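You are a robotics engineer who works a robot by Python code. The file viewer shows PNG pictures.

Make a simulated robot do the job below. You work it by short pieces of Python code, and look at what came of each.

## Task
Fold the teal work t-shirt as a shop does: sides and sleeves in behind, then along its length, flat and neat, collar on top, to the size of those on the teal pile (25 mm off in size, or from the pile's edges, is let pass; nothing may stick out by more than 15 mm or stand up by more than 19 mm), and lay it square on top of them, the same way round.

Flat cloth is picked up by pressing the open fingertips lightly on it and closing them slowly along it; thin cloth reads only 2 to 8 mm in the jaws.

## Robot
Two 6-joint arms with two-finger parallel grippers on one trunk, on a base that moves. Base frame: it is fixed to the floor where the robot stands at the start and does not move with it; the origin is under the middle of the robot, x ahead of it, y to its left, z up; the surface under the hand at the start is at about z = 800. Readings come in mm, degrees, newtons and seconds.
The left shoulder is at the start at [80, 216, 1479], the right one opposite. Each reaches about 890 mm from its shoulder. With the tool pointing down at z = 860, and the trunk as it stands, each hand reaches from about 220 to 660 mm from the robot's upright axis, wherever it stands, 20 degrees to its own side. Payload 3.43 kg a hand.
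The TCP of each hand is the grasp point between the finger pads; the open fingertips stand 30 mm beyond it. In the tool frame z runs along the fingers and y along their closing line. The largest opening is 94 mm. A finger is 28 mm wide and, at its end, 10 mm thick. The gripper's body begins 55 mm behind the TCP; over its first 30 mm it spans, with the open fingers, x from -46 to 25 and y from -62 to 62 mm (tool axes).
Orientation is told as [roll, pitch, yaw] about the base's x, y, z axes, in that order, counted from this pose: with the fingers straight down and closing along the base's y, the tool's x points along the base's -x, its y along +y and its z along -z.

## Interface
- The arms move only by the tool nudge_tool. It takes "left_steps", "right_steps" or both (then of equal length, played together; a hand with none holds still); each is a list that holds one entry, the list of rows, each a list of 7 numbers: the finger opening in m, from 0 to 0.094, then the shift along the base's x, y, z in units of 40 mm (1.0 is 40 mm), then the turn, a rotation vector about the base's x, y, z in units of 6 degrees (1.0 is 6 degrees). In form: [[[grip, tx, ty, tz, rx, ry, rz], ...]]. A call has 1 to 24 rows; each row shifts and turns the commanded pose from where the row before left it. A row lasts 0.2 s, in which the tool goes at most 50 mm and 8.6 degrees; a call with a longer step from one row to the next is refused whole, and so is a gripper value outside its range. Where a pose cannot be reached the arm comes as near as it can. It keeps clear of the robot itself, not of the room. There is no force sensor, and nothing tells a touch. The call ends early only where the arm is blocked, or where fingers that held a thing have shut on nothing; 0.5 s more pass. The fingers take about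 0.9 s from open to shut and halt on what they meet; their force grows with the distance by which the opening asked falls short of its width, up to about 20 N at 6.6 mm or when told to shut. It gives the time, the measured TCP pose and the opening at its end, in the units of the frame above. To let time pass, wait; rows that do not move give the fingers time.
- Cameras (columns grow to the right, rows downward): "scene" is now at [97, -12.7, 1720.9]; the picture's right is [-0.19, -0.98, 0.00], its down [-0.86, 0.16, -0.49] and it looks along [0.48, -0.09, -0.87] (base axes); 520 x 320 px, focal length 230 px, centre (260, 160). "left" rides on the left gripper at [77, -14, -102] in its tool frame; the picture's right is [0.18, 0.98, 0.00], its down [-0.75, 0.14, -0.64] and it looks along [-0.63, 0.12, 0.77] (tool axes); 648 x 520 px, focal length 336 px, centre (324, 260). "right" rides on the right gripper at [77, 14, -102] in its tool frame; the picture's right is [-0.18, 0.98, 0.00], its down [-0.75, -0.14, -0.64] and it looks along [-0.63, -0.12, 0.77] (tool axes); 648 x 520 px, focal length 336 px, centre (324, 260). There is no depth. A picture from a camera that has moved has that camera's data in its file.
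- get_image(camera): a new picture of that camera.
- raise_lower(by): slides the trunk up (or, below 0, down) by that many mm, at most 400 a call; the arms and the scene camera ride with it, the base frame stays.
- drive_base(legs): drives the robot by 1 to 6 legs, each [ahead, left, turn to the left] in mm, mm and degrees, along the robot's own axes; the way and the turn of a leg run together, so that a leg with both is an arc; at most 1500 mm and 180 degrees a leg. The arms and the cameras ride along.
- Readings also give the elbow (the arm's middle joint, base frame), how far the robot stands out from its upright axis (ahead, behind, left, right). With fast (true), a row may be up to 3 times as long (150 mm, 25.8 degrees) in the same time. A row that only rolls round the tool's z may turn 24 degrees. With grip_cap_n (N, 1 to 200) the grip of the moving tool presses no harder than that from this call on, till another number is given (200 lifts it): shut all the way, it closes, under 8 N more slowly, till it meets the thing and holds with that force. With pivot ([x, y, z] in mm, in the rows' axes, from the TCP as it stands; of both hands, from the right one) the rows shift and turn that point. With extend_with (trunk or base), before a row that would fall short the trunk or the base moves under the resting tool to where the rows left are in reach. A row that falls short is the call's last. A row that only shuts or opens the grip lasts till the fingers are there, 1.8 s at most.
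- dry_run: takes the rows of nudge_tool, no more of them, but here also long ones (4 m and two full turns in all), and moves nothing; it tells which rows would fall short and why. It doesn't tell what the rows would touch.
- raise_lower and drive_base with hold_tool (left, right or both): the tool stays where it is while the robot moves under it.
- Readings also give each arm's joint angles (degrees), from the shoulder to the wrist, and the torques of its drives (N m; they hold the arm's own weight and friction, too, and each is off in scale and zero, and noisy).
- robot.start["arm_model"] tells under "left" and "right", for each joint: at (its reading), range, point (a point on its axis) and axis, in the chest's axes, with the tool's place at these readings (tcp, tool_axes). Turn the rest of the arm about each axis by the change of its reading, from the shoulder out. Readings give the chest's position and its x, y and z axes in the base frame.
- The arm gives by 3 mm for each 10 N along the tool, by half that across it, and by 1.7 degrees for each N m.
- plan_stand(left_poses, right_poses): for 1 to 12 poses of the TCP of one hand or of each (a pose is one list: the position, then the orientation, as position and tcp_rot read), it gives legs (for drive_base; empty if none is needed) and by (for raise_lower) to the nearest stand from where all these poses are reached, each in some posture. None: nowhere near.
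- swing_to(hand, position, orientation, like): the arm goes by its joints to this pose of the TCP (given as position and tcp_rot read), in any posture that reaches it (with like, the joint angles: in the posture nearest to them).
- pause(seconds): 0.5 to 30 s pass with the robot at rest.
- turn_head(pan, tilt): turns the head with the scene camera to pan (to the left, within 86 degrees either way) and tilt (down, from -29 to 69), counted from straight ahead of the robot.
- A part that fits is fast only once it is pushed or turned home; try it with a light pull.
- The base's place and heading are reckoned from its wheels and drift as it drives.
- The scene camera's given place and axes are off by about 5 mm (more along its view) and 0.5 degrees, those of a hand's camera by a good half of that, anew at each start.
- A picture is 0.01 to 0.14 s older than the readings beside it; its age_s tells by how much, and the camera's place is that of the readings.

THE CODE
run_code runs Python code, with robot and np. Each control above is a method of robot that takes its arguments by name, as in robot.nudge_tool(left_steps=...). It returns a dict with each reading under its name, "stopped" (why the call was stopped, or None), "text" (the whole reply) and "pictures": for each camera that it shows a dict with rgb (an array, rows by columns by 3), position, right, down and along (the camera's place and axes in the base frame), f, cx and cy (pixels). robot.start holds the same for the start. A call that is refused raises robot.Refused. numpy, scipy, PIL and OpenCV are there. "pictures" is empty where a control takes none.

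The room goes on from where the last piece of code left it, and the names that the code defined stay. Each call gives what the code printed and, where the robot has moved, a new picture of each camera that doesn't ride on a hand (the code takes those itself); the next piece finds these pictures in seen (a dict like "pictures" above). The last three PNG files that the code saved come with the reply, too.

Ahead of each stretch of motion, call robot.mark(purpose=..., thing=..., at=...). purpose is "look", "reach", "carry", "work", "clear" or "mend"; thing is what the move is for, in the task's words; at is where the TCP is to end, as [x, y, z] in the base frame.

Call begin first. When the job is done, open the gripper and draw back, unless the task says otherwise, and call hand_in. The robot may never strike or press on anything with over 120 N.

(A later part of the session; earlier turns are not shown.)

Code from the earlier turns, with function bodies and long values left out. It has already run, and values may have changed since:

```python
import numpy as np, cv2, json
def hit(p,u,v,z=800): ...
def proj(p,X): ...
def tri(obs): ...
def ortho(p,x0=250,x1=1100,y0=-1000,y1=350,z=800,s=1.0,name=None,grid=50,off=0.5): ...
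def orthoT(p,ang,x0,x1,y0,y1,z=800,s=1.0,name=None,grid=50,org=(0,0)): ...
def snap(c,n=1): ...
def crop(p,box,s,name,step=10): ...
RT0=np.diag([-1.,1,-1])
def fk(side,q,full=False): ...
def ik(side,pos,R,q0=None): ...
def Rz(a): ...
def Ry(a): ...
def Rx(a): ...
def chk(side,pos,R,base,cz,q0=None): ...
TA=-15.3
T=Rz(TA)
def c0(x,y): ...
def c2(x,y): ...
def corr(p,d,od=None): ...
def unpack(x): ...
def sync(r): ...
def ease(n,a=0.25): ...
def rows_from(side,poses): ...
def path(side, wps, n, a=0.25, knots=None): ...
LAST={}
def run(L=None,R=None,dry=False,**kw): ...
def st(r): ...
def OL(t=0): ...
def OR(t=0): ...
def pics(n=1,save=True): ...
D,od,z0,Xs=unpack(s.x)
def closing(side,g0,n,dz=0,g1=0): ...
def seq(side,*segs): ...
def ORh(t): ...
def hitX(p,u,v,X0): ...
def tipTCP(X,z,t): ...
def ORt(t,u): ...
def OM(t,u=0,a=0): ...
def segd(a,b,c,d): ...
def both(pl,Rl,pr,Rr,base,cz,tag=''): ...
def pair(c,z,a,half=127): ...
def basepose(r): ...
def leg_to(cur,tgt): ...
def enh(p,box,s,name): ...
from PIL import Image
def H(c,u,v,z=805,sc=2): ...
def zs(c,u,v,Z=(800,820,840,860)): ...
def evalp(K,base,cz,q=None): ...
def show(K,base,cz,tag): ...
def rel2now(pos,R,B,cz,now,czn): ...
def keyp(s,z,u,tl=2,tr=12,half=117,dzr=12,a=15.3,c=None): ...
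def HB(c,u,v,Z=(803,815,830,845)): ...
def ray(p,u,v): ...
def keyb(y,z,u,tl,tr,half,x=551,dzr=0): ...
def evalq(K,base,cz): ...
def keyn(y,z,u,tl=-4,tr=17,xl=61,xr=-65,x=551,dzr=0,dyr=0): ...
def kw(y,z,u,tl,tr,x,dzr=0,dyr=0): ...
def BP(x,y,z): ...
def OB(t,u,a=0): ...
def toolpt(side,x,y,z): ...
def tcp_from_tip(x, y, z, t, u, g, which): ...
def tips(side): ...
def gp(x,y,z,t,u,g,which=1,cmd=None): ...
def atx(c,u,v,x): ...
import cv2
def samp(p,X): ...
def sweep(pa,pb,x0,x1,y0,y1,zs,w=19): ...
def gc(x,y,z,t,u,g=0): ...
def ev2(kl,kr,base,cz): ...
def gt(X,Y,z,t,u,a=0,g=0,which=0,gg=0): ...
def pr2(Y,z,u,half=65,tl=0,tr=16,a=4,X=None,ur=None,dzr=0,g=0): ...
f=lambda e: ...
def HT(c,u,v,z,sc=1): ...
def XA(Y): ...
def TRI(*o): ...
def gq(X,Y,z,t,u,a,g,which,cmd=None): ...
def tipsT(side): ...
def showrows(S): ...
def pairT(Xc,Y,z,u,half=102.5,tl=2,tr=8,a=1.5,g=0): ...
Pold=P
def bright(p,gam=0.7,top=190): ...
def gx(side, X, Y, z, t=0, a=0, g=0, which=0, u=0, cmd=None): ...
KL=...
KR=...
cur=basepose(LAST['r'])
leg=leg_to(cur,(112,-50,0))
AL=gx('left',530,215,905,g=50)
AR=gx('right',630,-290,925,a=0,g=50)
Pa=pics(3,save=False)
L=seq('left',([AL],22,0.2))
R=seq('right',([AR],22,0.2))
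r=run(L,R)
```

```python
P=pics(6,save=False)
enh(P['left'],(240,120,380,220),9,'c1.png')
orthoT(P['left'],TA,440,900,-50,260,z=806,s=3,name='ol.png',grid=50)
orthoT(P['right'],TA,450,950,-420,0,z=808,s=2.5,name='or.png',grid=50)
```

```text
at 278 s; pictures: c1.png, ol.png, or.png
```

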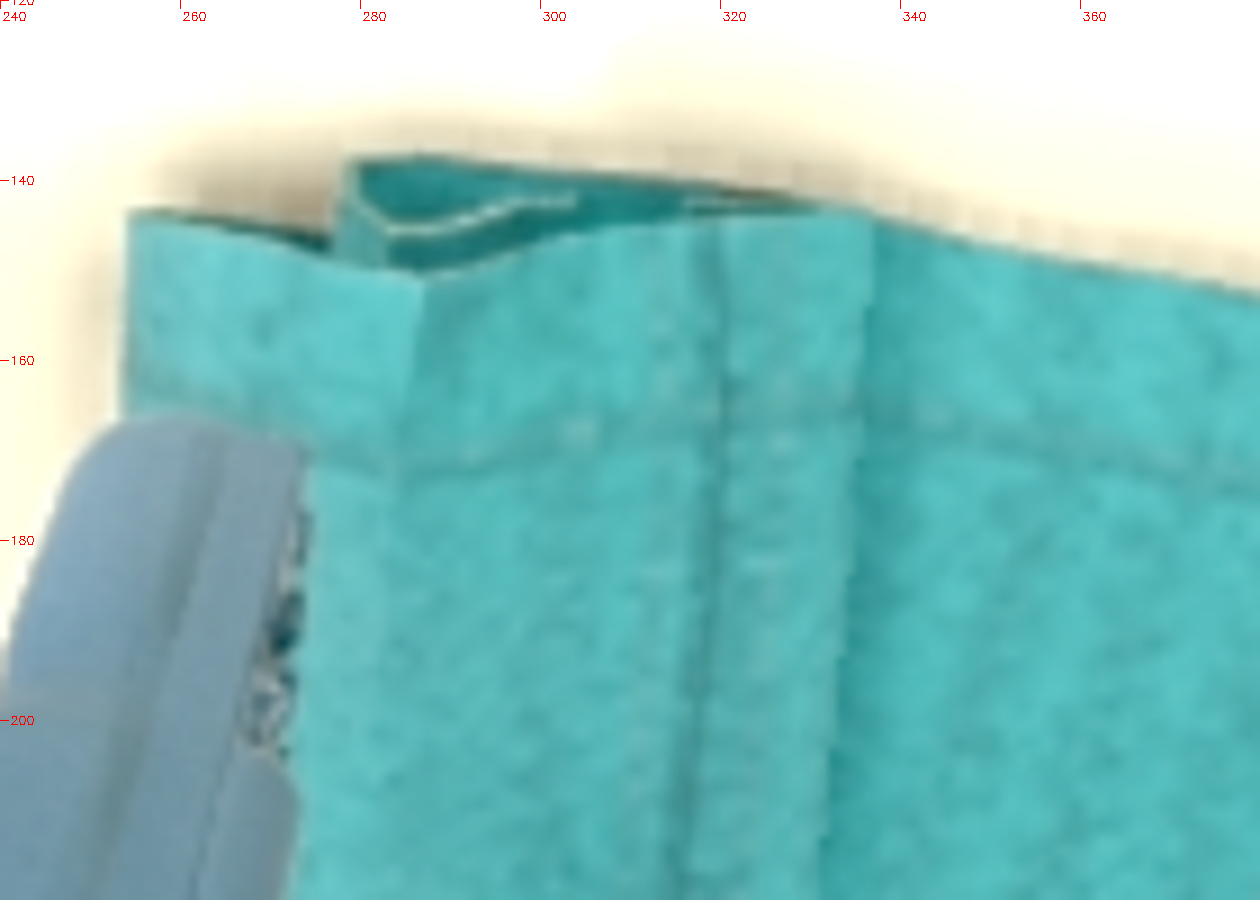

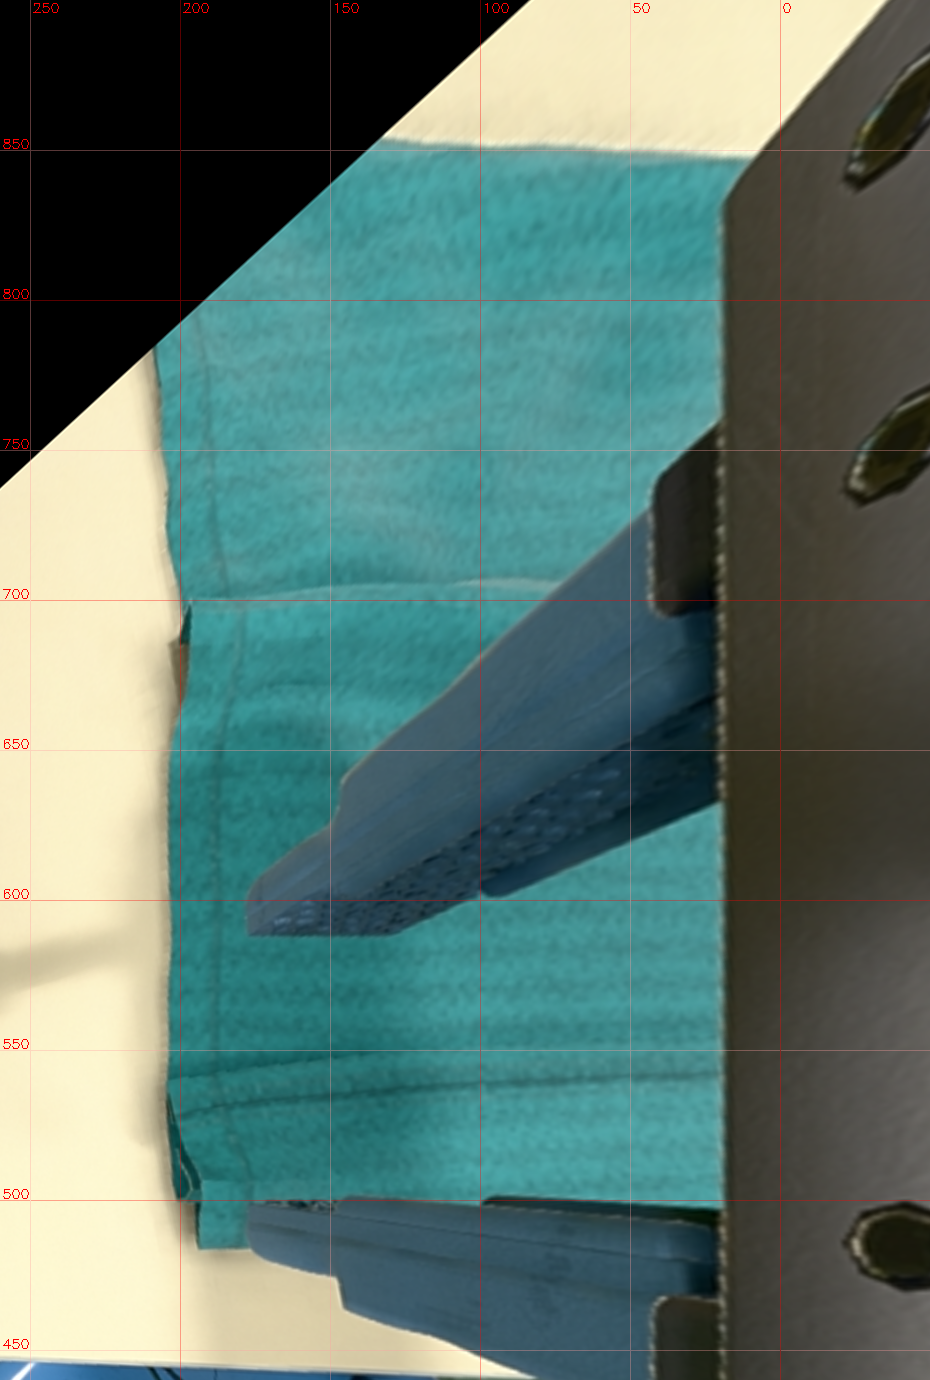

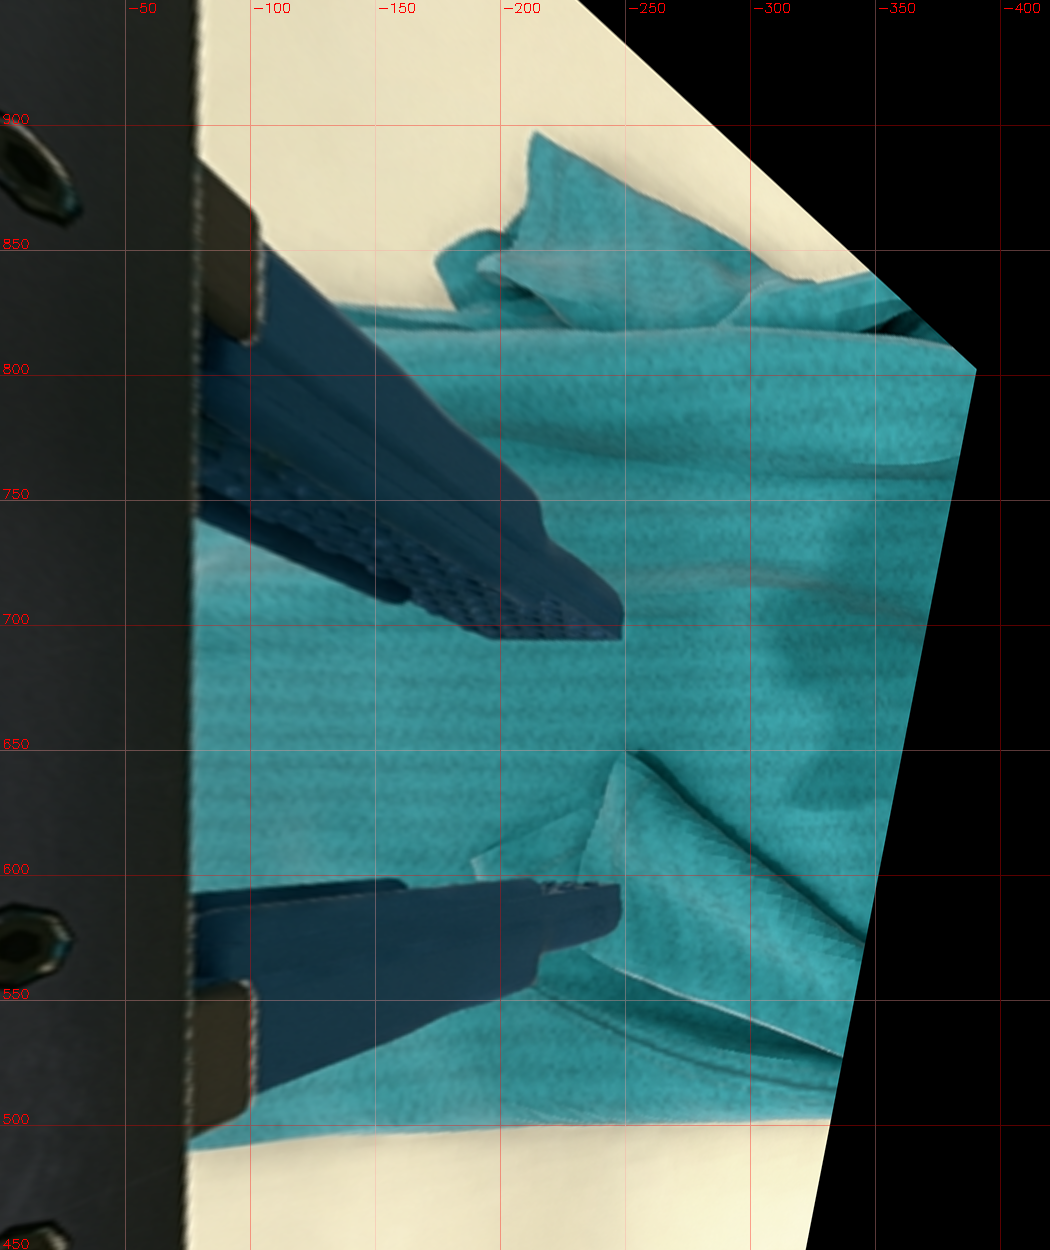

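```python
enh(Pold['right'],(260,0,648,190),4,'c1.png')
enh(P['right'],(290,0,540,260),5,'c2.png')
def sharpen(p,box,s,name,sig=6):
    g=p['rgb'].astype(float).sum(2);b=cv2.GaussianBlur(g,(0,0),sig);h=np.clip(128+(g/b-1)*700,0,255).astype(np.uint8)
    q=dict(p);q['rgb']=np.dstack([h]*3);crop(q,box,s,name,20)
sharpen(Pold['right'],(260,0,648,190),4,'c3.png')
```

```text
at 278 s; pictures: c1.png, c2.png, c3.png
```

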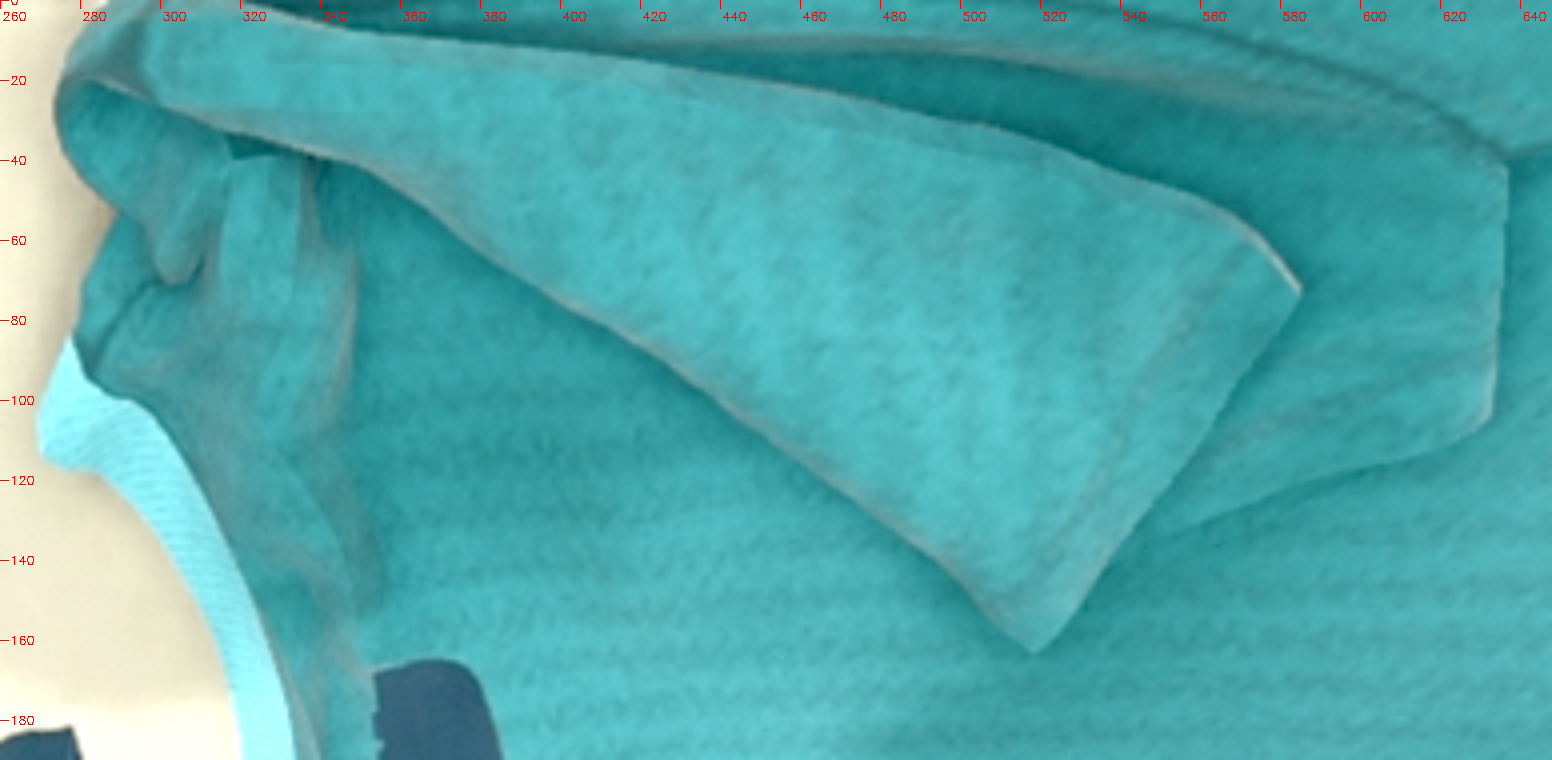

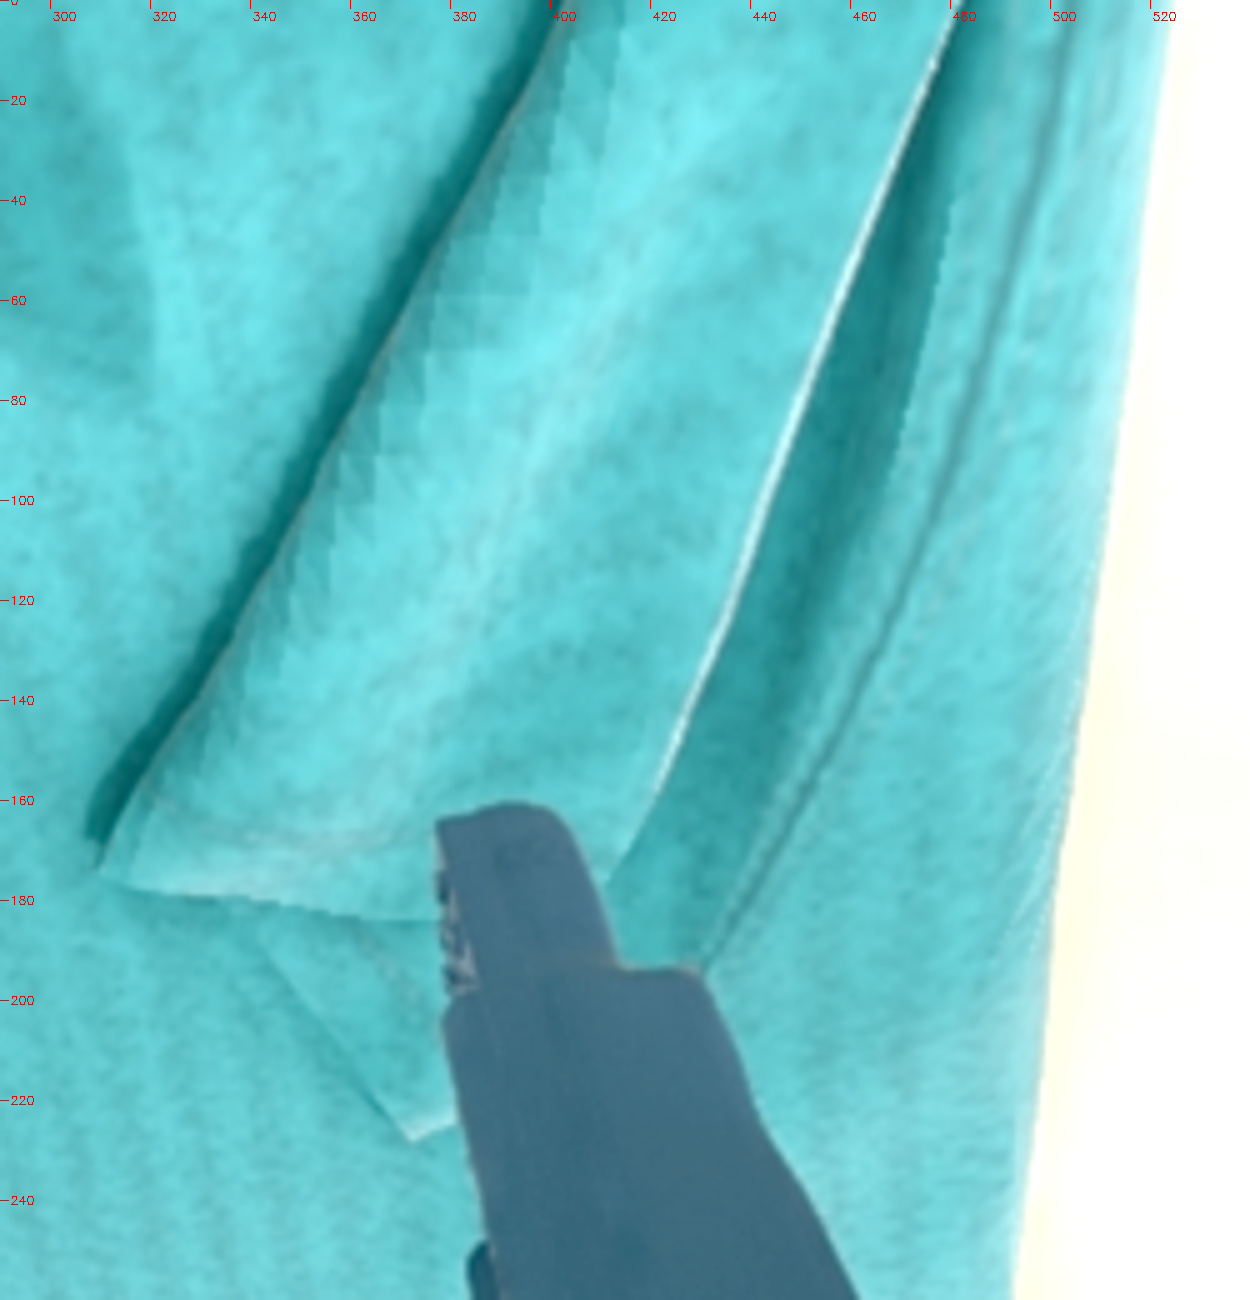

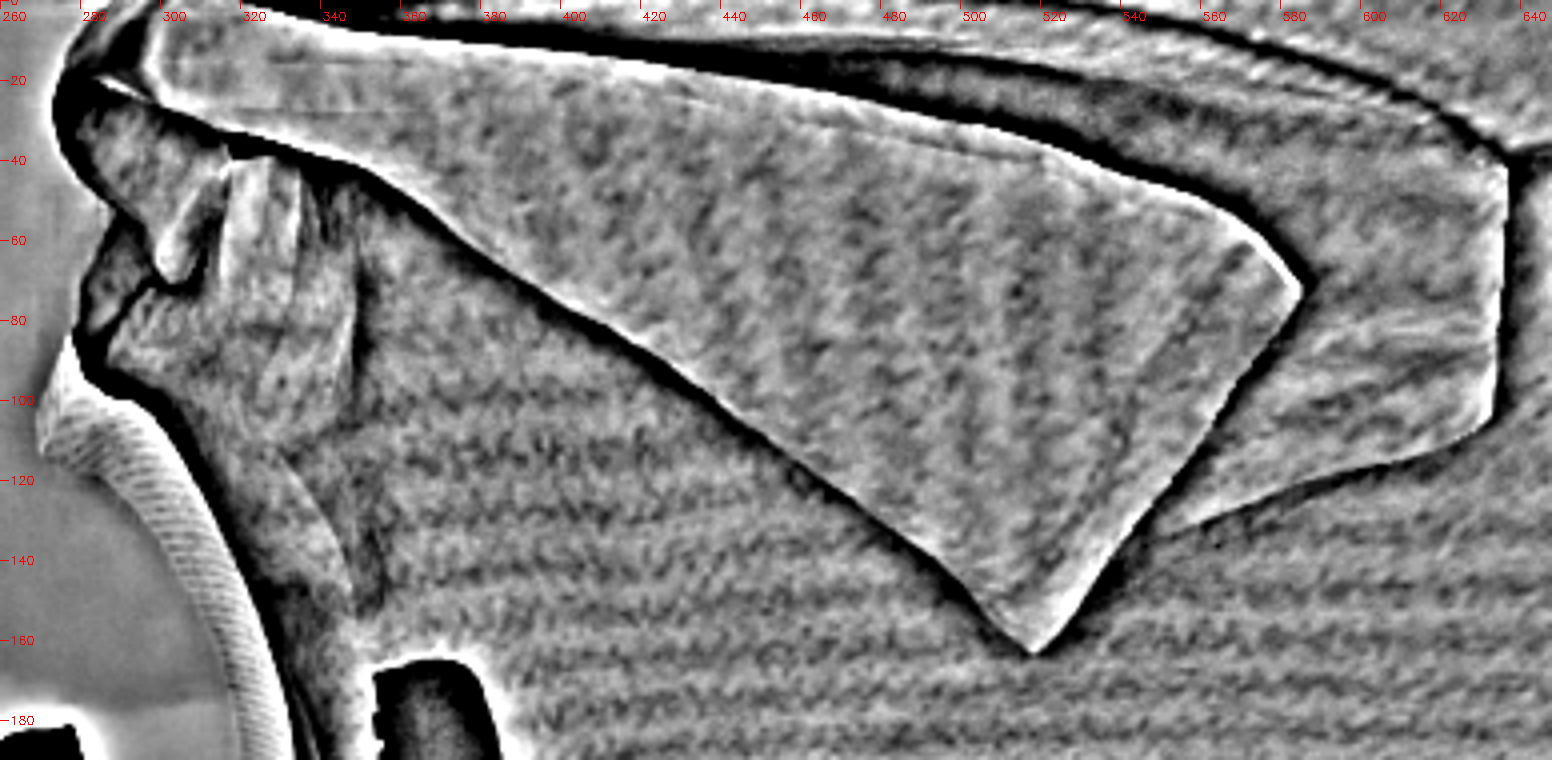

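```python
p0=corr(robot.start['pictures']['scene'],D['scene'])
orthoT(bright(p0),TA,350,1250,-500,450,z=803,s=1.3,name='o0.png',grid=50)
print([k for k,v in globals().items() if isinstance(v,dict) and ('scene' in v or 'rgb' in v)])
def TRI2(*o):
    X,e=tri([(p,u,v) for p,u,v in o]);return (T.T@X).round(),np.round(np.abs(e).max(),1)
print('fold tip',TRI2((Pold['right'],518,163),(P['right'],309,175)))
print('lower corner',TRI2((Pold['right'],632,105),(P['right'],372,228)))
for z in (808,815,822): print(z,(T.T@hit(Pold['right'],585,73,z)).round(),(T.T@hit(P['right'],411,176,z)).round(),(T.T@hit(Pold['right'],570,57,z)).round())
```

```text
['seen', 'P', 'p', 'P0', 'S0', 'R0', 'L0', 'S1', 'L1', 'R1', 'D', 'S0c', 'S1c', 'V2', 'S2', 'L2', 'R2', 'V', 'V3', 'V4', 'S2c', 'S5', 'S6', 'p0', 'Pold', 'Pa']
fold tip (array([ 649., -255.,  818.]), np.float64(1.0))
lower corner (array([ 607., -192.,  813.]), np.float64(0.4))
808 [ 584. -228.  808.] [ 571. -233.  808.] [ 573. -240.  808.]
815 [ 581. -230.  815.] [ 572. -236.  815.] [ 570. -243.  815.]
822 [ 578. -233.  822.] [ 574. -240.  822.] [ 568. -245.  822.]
at 278 s; pictures: o0.png
```

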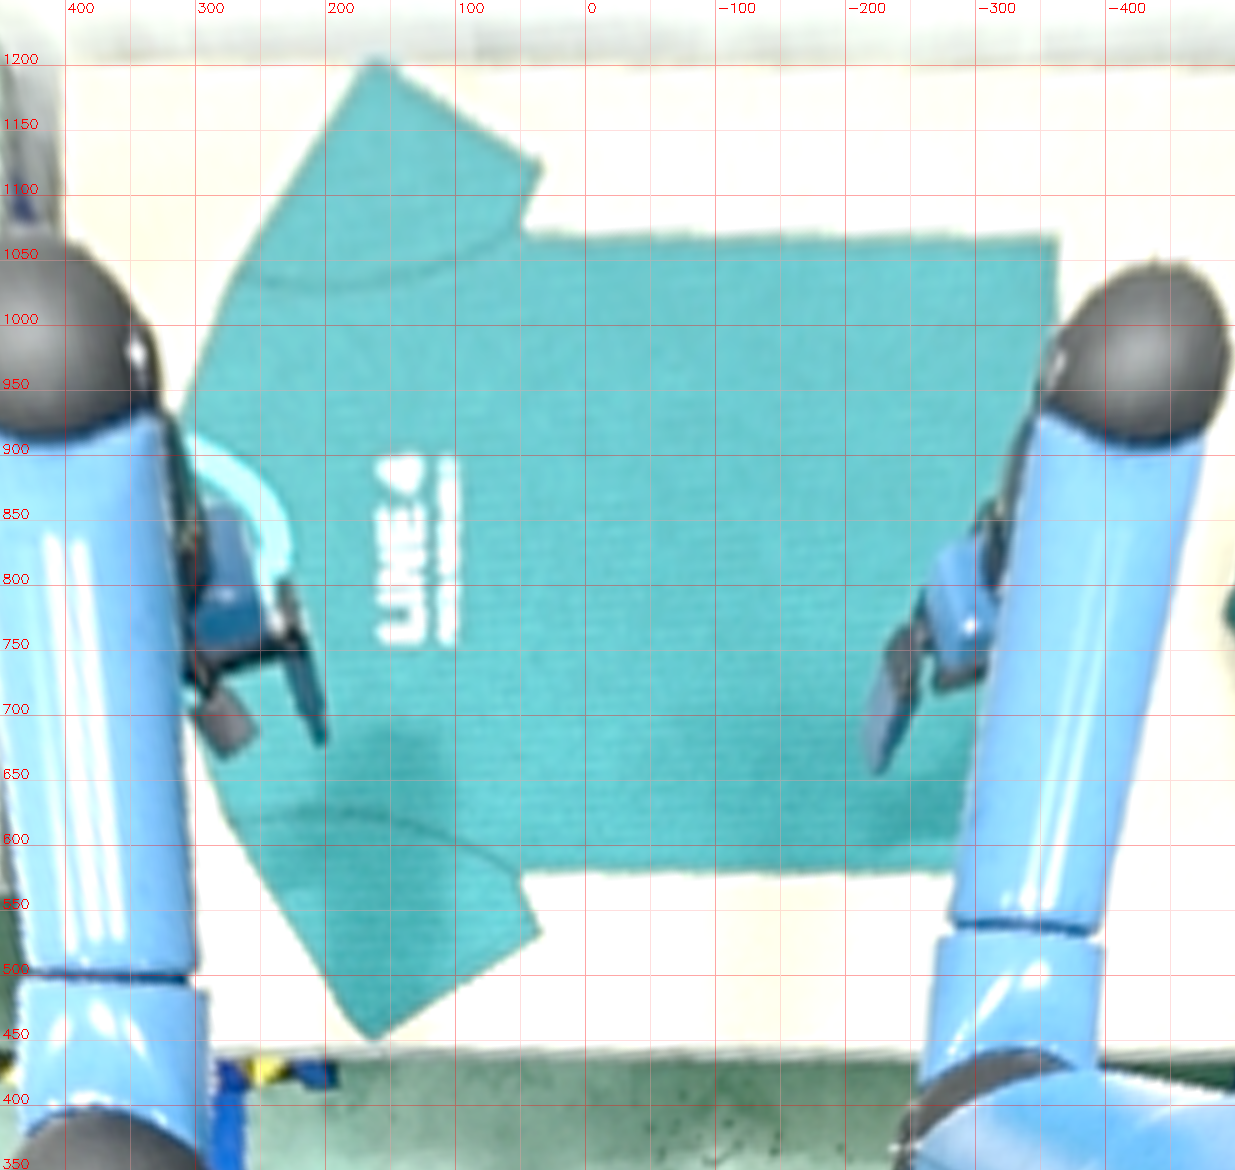

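```python
def close_rows(side,X,Y,z,a,which,g0,n=9,t=0,gend=0,dz=0):
    # fingertip 'which' stays with its pad edge at X,Y,z; the other comes to it
    out=[]
    for g in np.linspace(g0,3,n+1)[1:]:
        tt=t if dz==0 else np.clip(np.degrees(np.arcsin(np.clip(-which*dz/max(g,1),-1,1))),-8,8)
        out.append(gx(side,X,Y,z,tt,a,g,which))
    out.append(gx(side,X,Y,z,tt,a,3,which,cmd=gend))
    return out
def tob(Ls): return [(T@p,T@Rm,g) for p,Rm,g in Ls]
GL=(502,183,806,0,-1,35);GR=(613,-266,806.8,-19,1,40)
preL=gx('left',502,183,835,-3,0,35,-1);dnL=gx('left',502,183,806,-2.5,0,35,-1)
preR=gx('right',613,-266,845,0,-19,40,1);dnR=gx('right',613,-266,806.8,0,-19,40,1)
L=seq('left',([preL],6));R=seq('right',([preR],6))
showrows(tob([dnL,dnR]))
r=run(L,R,dry=True)
robot.mark(purpose='reach',thing='near sleeve and hem corner of the teal work t-shirt',at=[float(v) for v in T@dnR[0]])
r=run(L,R)
Pb=P;P=pics(3,save=False)
def overlay(c,pts,name,sc=2):
    im=np.array(Image.fromarray(bright(P[c],0.8,210)['rgb']).resize((P[c]['rgb'].shape[1]*sc,P[c]['rgb'].shape[0]*sc),Image.LANCZOS))
    for poly in pts:
        uv,_=proj(P[c],np.array([T@np.array(p,float) for p in poly]));cv2.polylines(im,[np.round(uv*sc).astype(np.int32)],True,(255,0,0),1)
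    Image.fromarray(im).save(name)
def prints(K):
    p,Rm,g=K;return [[p+Rm@np.array([sx,sy*(g/2+k),30]) for sx,k in ((-14,0),(14,0),(14,10),(-14,10))] for sy in (-1,1)]
overlay('left',prints(dnL),'l.png');overlay('right',prints(dnR),'r.png')
```

```text
[537. 183. 804.] [502. 183. 806.] low 804.0 g 35
[ 575. -253.  807.] [ 613. -266.  807.] low 806.8 g 40
every row is in reach
left [521.1 182.5 863.5] err [ 0.1 -0.5 -0.5] rot err [ 0.2 -0.1  0.2] open 36.1 tq [-0.55, 6.71, -1.23, 4.48, -0.1, -0.13, -0.08]
right [ 594.4 -260.2  875.8] err [ 0.3 -0.7  0.8] rot err [-0.  -0.2  0.1] open 39.6 tq [0.52, 11.81, 0.34, 7.66, 0.09, -0.01, -0.03]
t 280.1 chest [ 108.2  -47.3 1498.9]
at 280 s; pictures: scene, l.png, r.png
```

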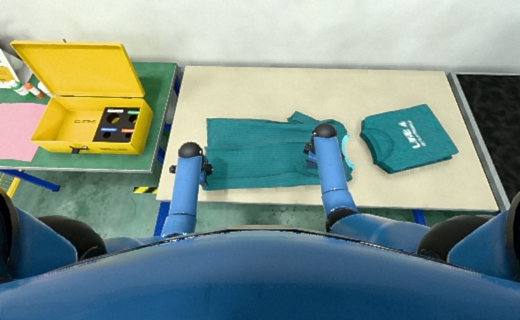

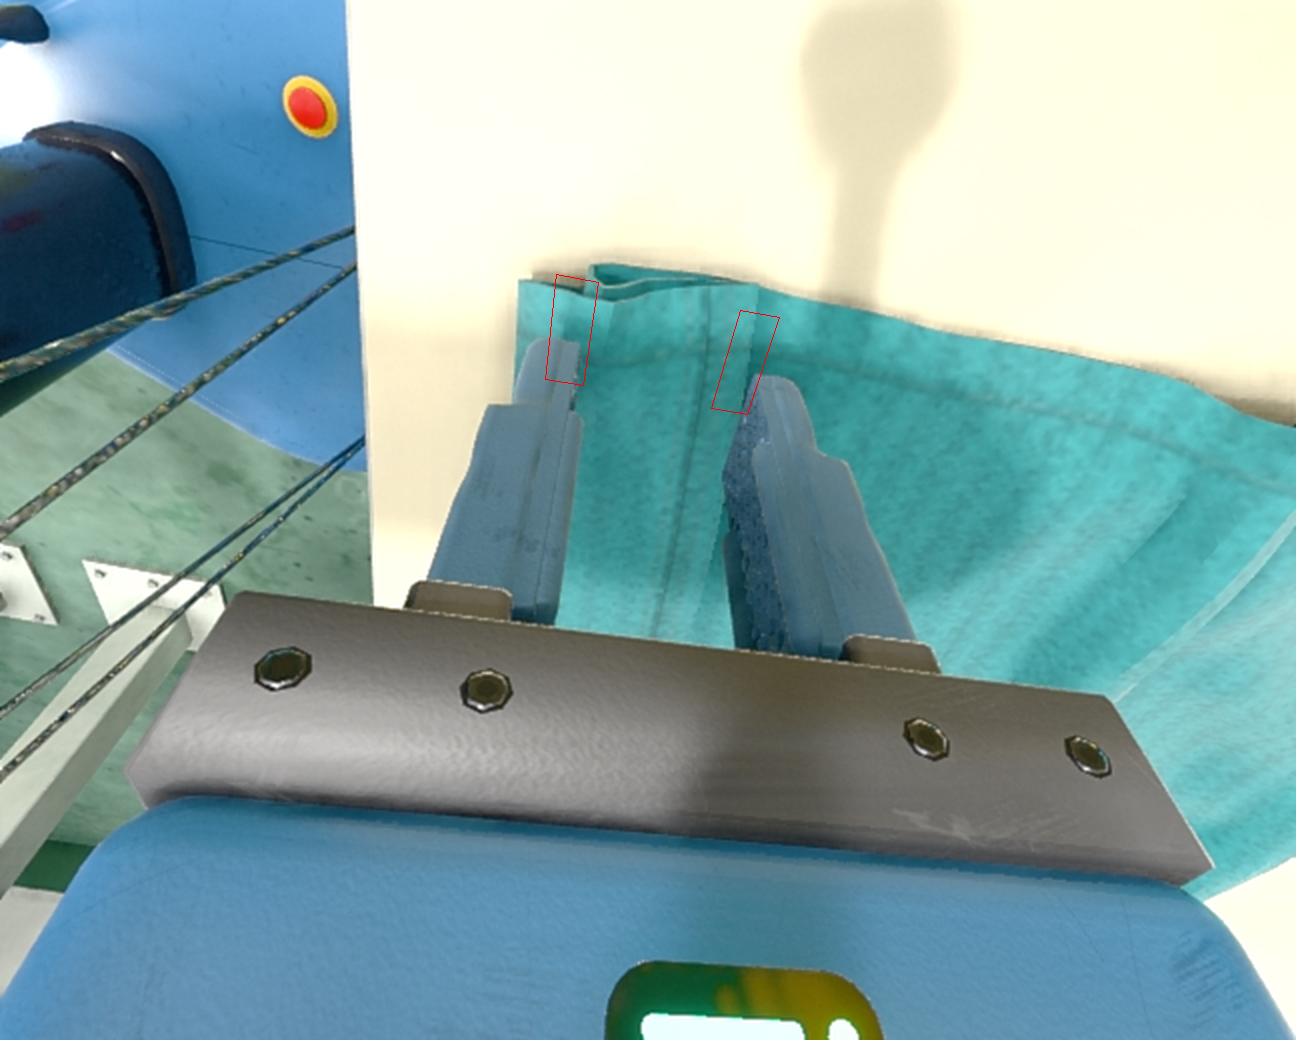

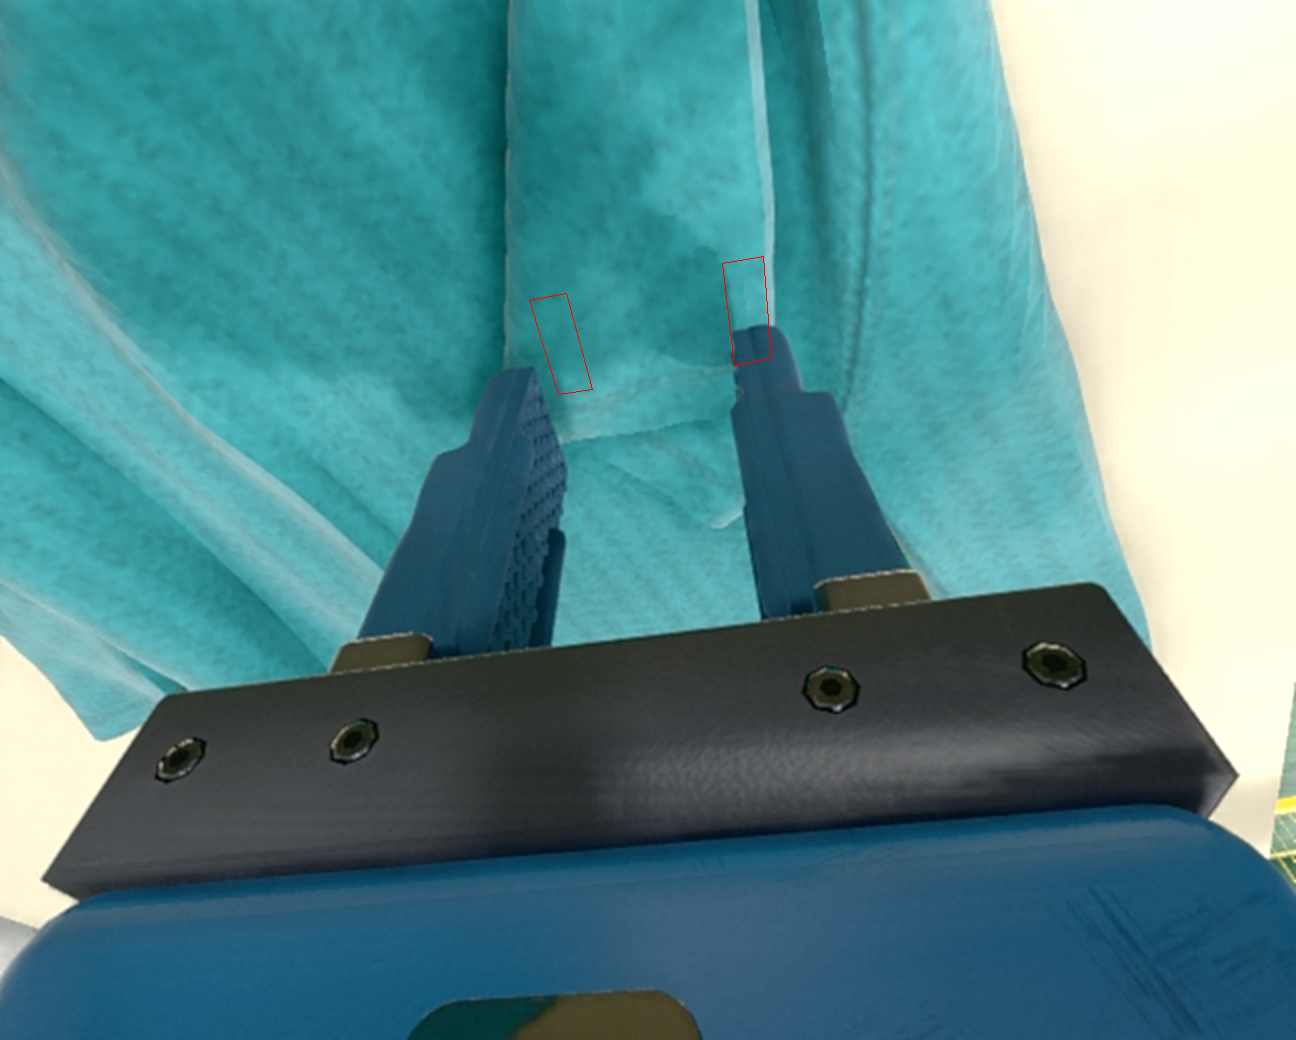

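```python
def P3(side,poses):
    return tob(poses)
dnL=gx('left',501,181,803.2,2,0,35,-1)
cl=[gx('left',501,181,803.2,min(8,np.degrees(np.arcsin(min(1,1.3/g)))),0,g,-1) for g in np.linspace(35,4,10)[1:]]
cl.append((cl[-1][0],cl[-1][1],0))
cr=close_rows('right',613,-266,806.8,-19,1,40)
L=seq('left',([dnL],5))+tob(cl);R=seq('right',([dnR],5))+tob(cr)
L+= [L[-1]]*2;R+=[R[-1]]*2
showrows(L[4::3]);showrows(R[4::3])
r=run(L,R)
P=pics(3)
```

```text
[536. 181. 804.] [501. 181. 803.] low 802.9 g 35
[526. 181. 804.] [501. 181. 803.] low 802.7 g 25
[515. 181. 804.] [501. 181. 803.] low 802.3 g 14
[505. 181. 804.] [501. 181. 803.] low 801.8 g 4
[503. 181. 803.] [503. 181. 803.] low 802.1 g 0
[ 575. -253.  807.] [ 613. -266.  807.] low 806.8 g 40
[ 587. -257.  807.] [ 613. -266.  807.] low 806.8 g 28
[ 599. -261.  807.] [ 613. -266.  807.] low 806.8 g 15
[ 610. -265.  807.] [ 613. -266.  807.] low 806.8 g 3
[ 612. -266.  807.] [ 612. -266.  807.] low 806.8 g 0
left [499.8 180.3 834.8] err [ 1.  -0.7  1.6] rot err [-0.1 -0.4 -0.1] open 5.5 tq [-0.93, 2.62, -0.62, 3.07, -0.12, -0.63, -0.03]
right [ 611.2 -266.1  838.3] err [-0.4 -0.5  1.5] rot err [ 0.1 -0.1  0.1] open 3.9 tq [0.55, 12.36, 0.25, 7.15, 0.0, 0.36, 0.02]
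t 283.9 chest [ 107.5  -47.4 1498.9]
at 284 s; pictures: scene, l.png, r.png
```

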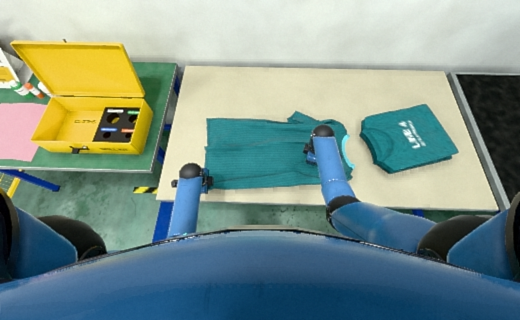

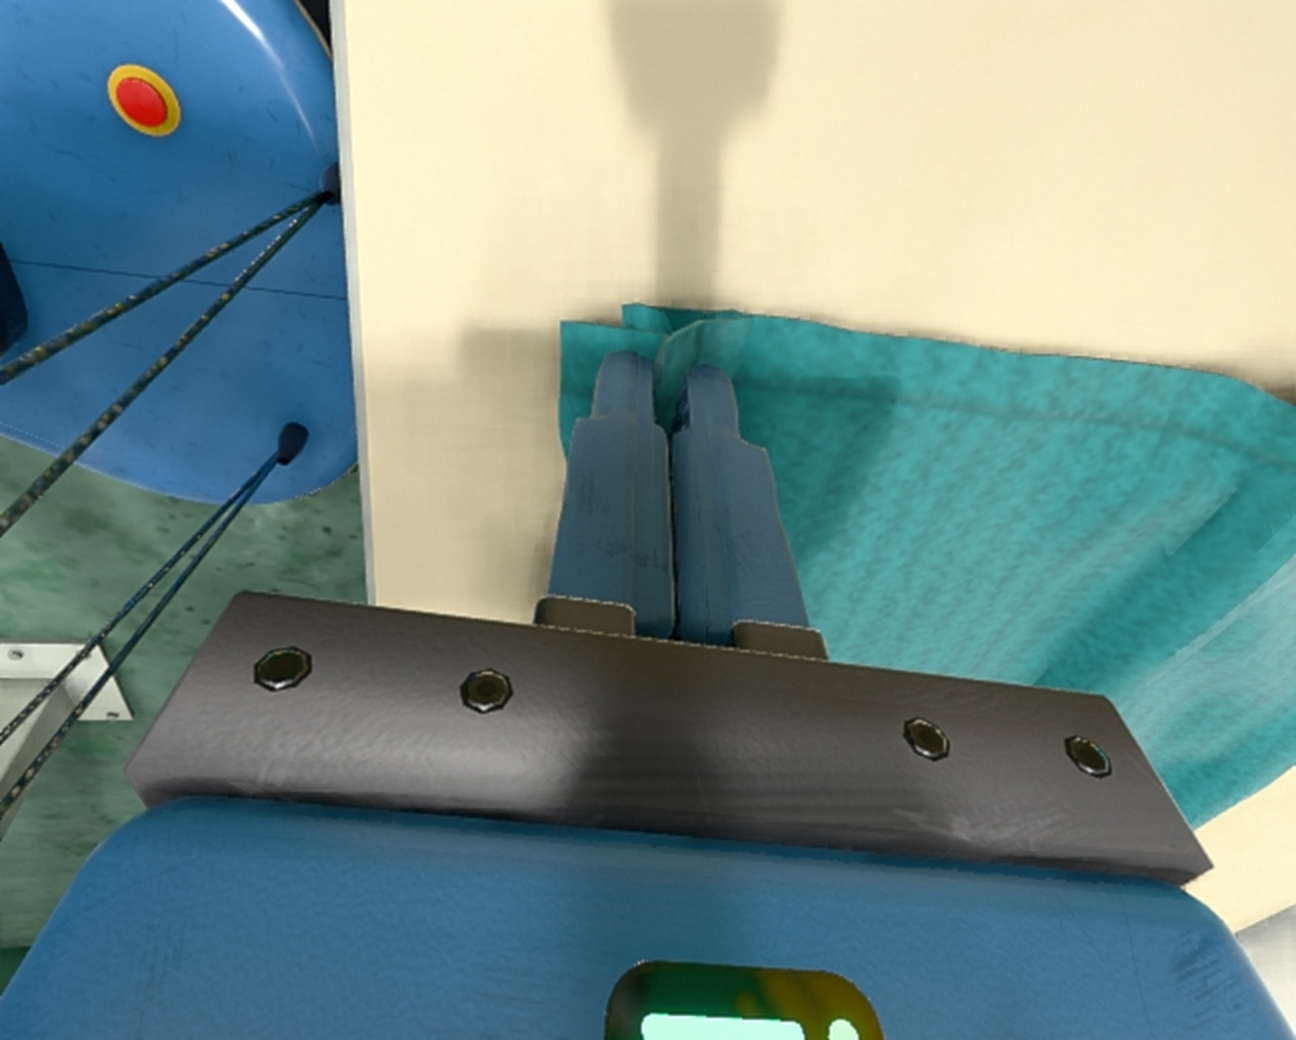

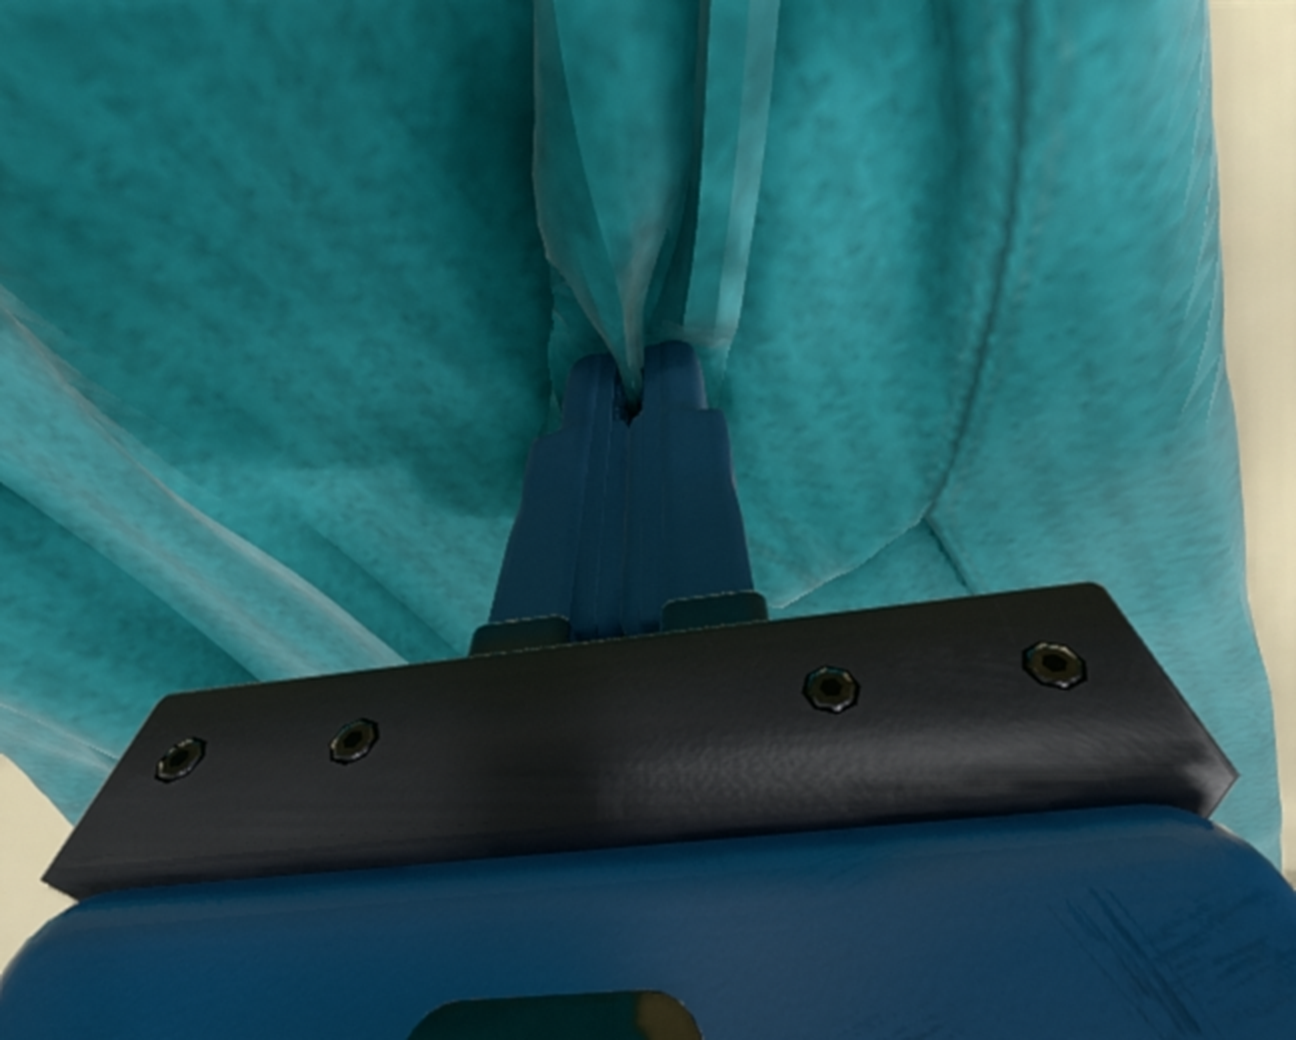

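```python
WL=[gx('left',496,184,822),gx('left',484,192,842),gx('left',476,198,845)]
WR=[gx('right',590,-266,860,0,-15),gx('right',520,-266,925,0,-5),gx('right',430,-268,935,-5,8)]
L=seq('left',(WL,13));R=seq('right',(WR,13))
r=run(L,R,dry=True)
if 'every row' in r['text']:
    robot.mark(purpose='mend',thing='near side and sleeve of the teal work t-shirt',at=[float(v) for v in T@WR[-1][0]])
    r=run(L,R);P=pics(3)
    enh(P['scene'],(180,90,400,230),7,'s.png')
```

```text
every row is in reach
left [475.9 197.4 874.5] err [-0.1 -0.6 -0.5] rot err [-0.1  0.  -0.2] open 5.3 tq [-0.51, 4.99, -0.96, 4.51, -0.34, -0.04, -0.04]
right [ 433.5 -268.   965.5] err [ 0.9 -0.4  0.6] rot err [0.  0.1 0. ] open 3.9 tq [0.81, 4.39, 0.41, 7.41, 0.03, -0.22, -0.03]
t 286.8 chest [ 108.2  -47.4 1498.9]
at 287 s; pictures: scene, l.png, r.png, s.png
```

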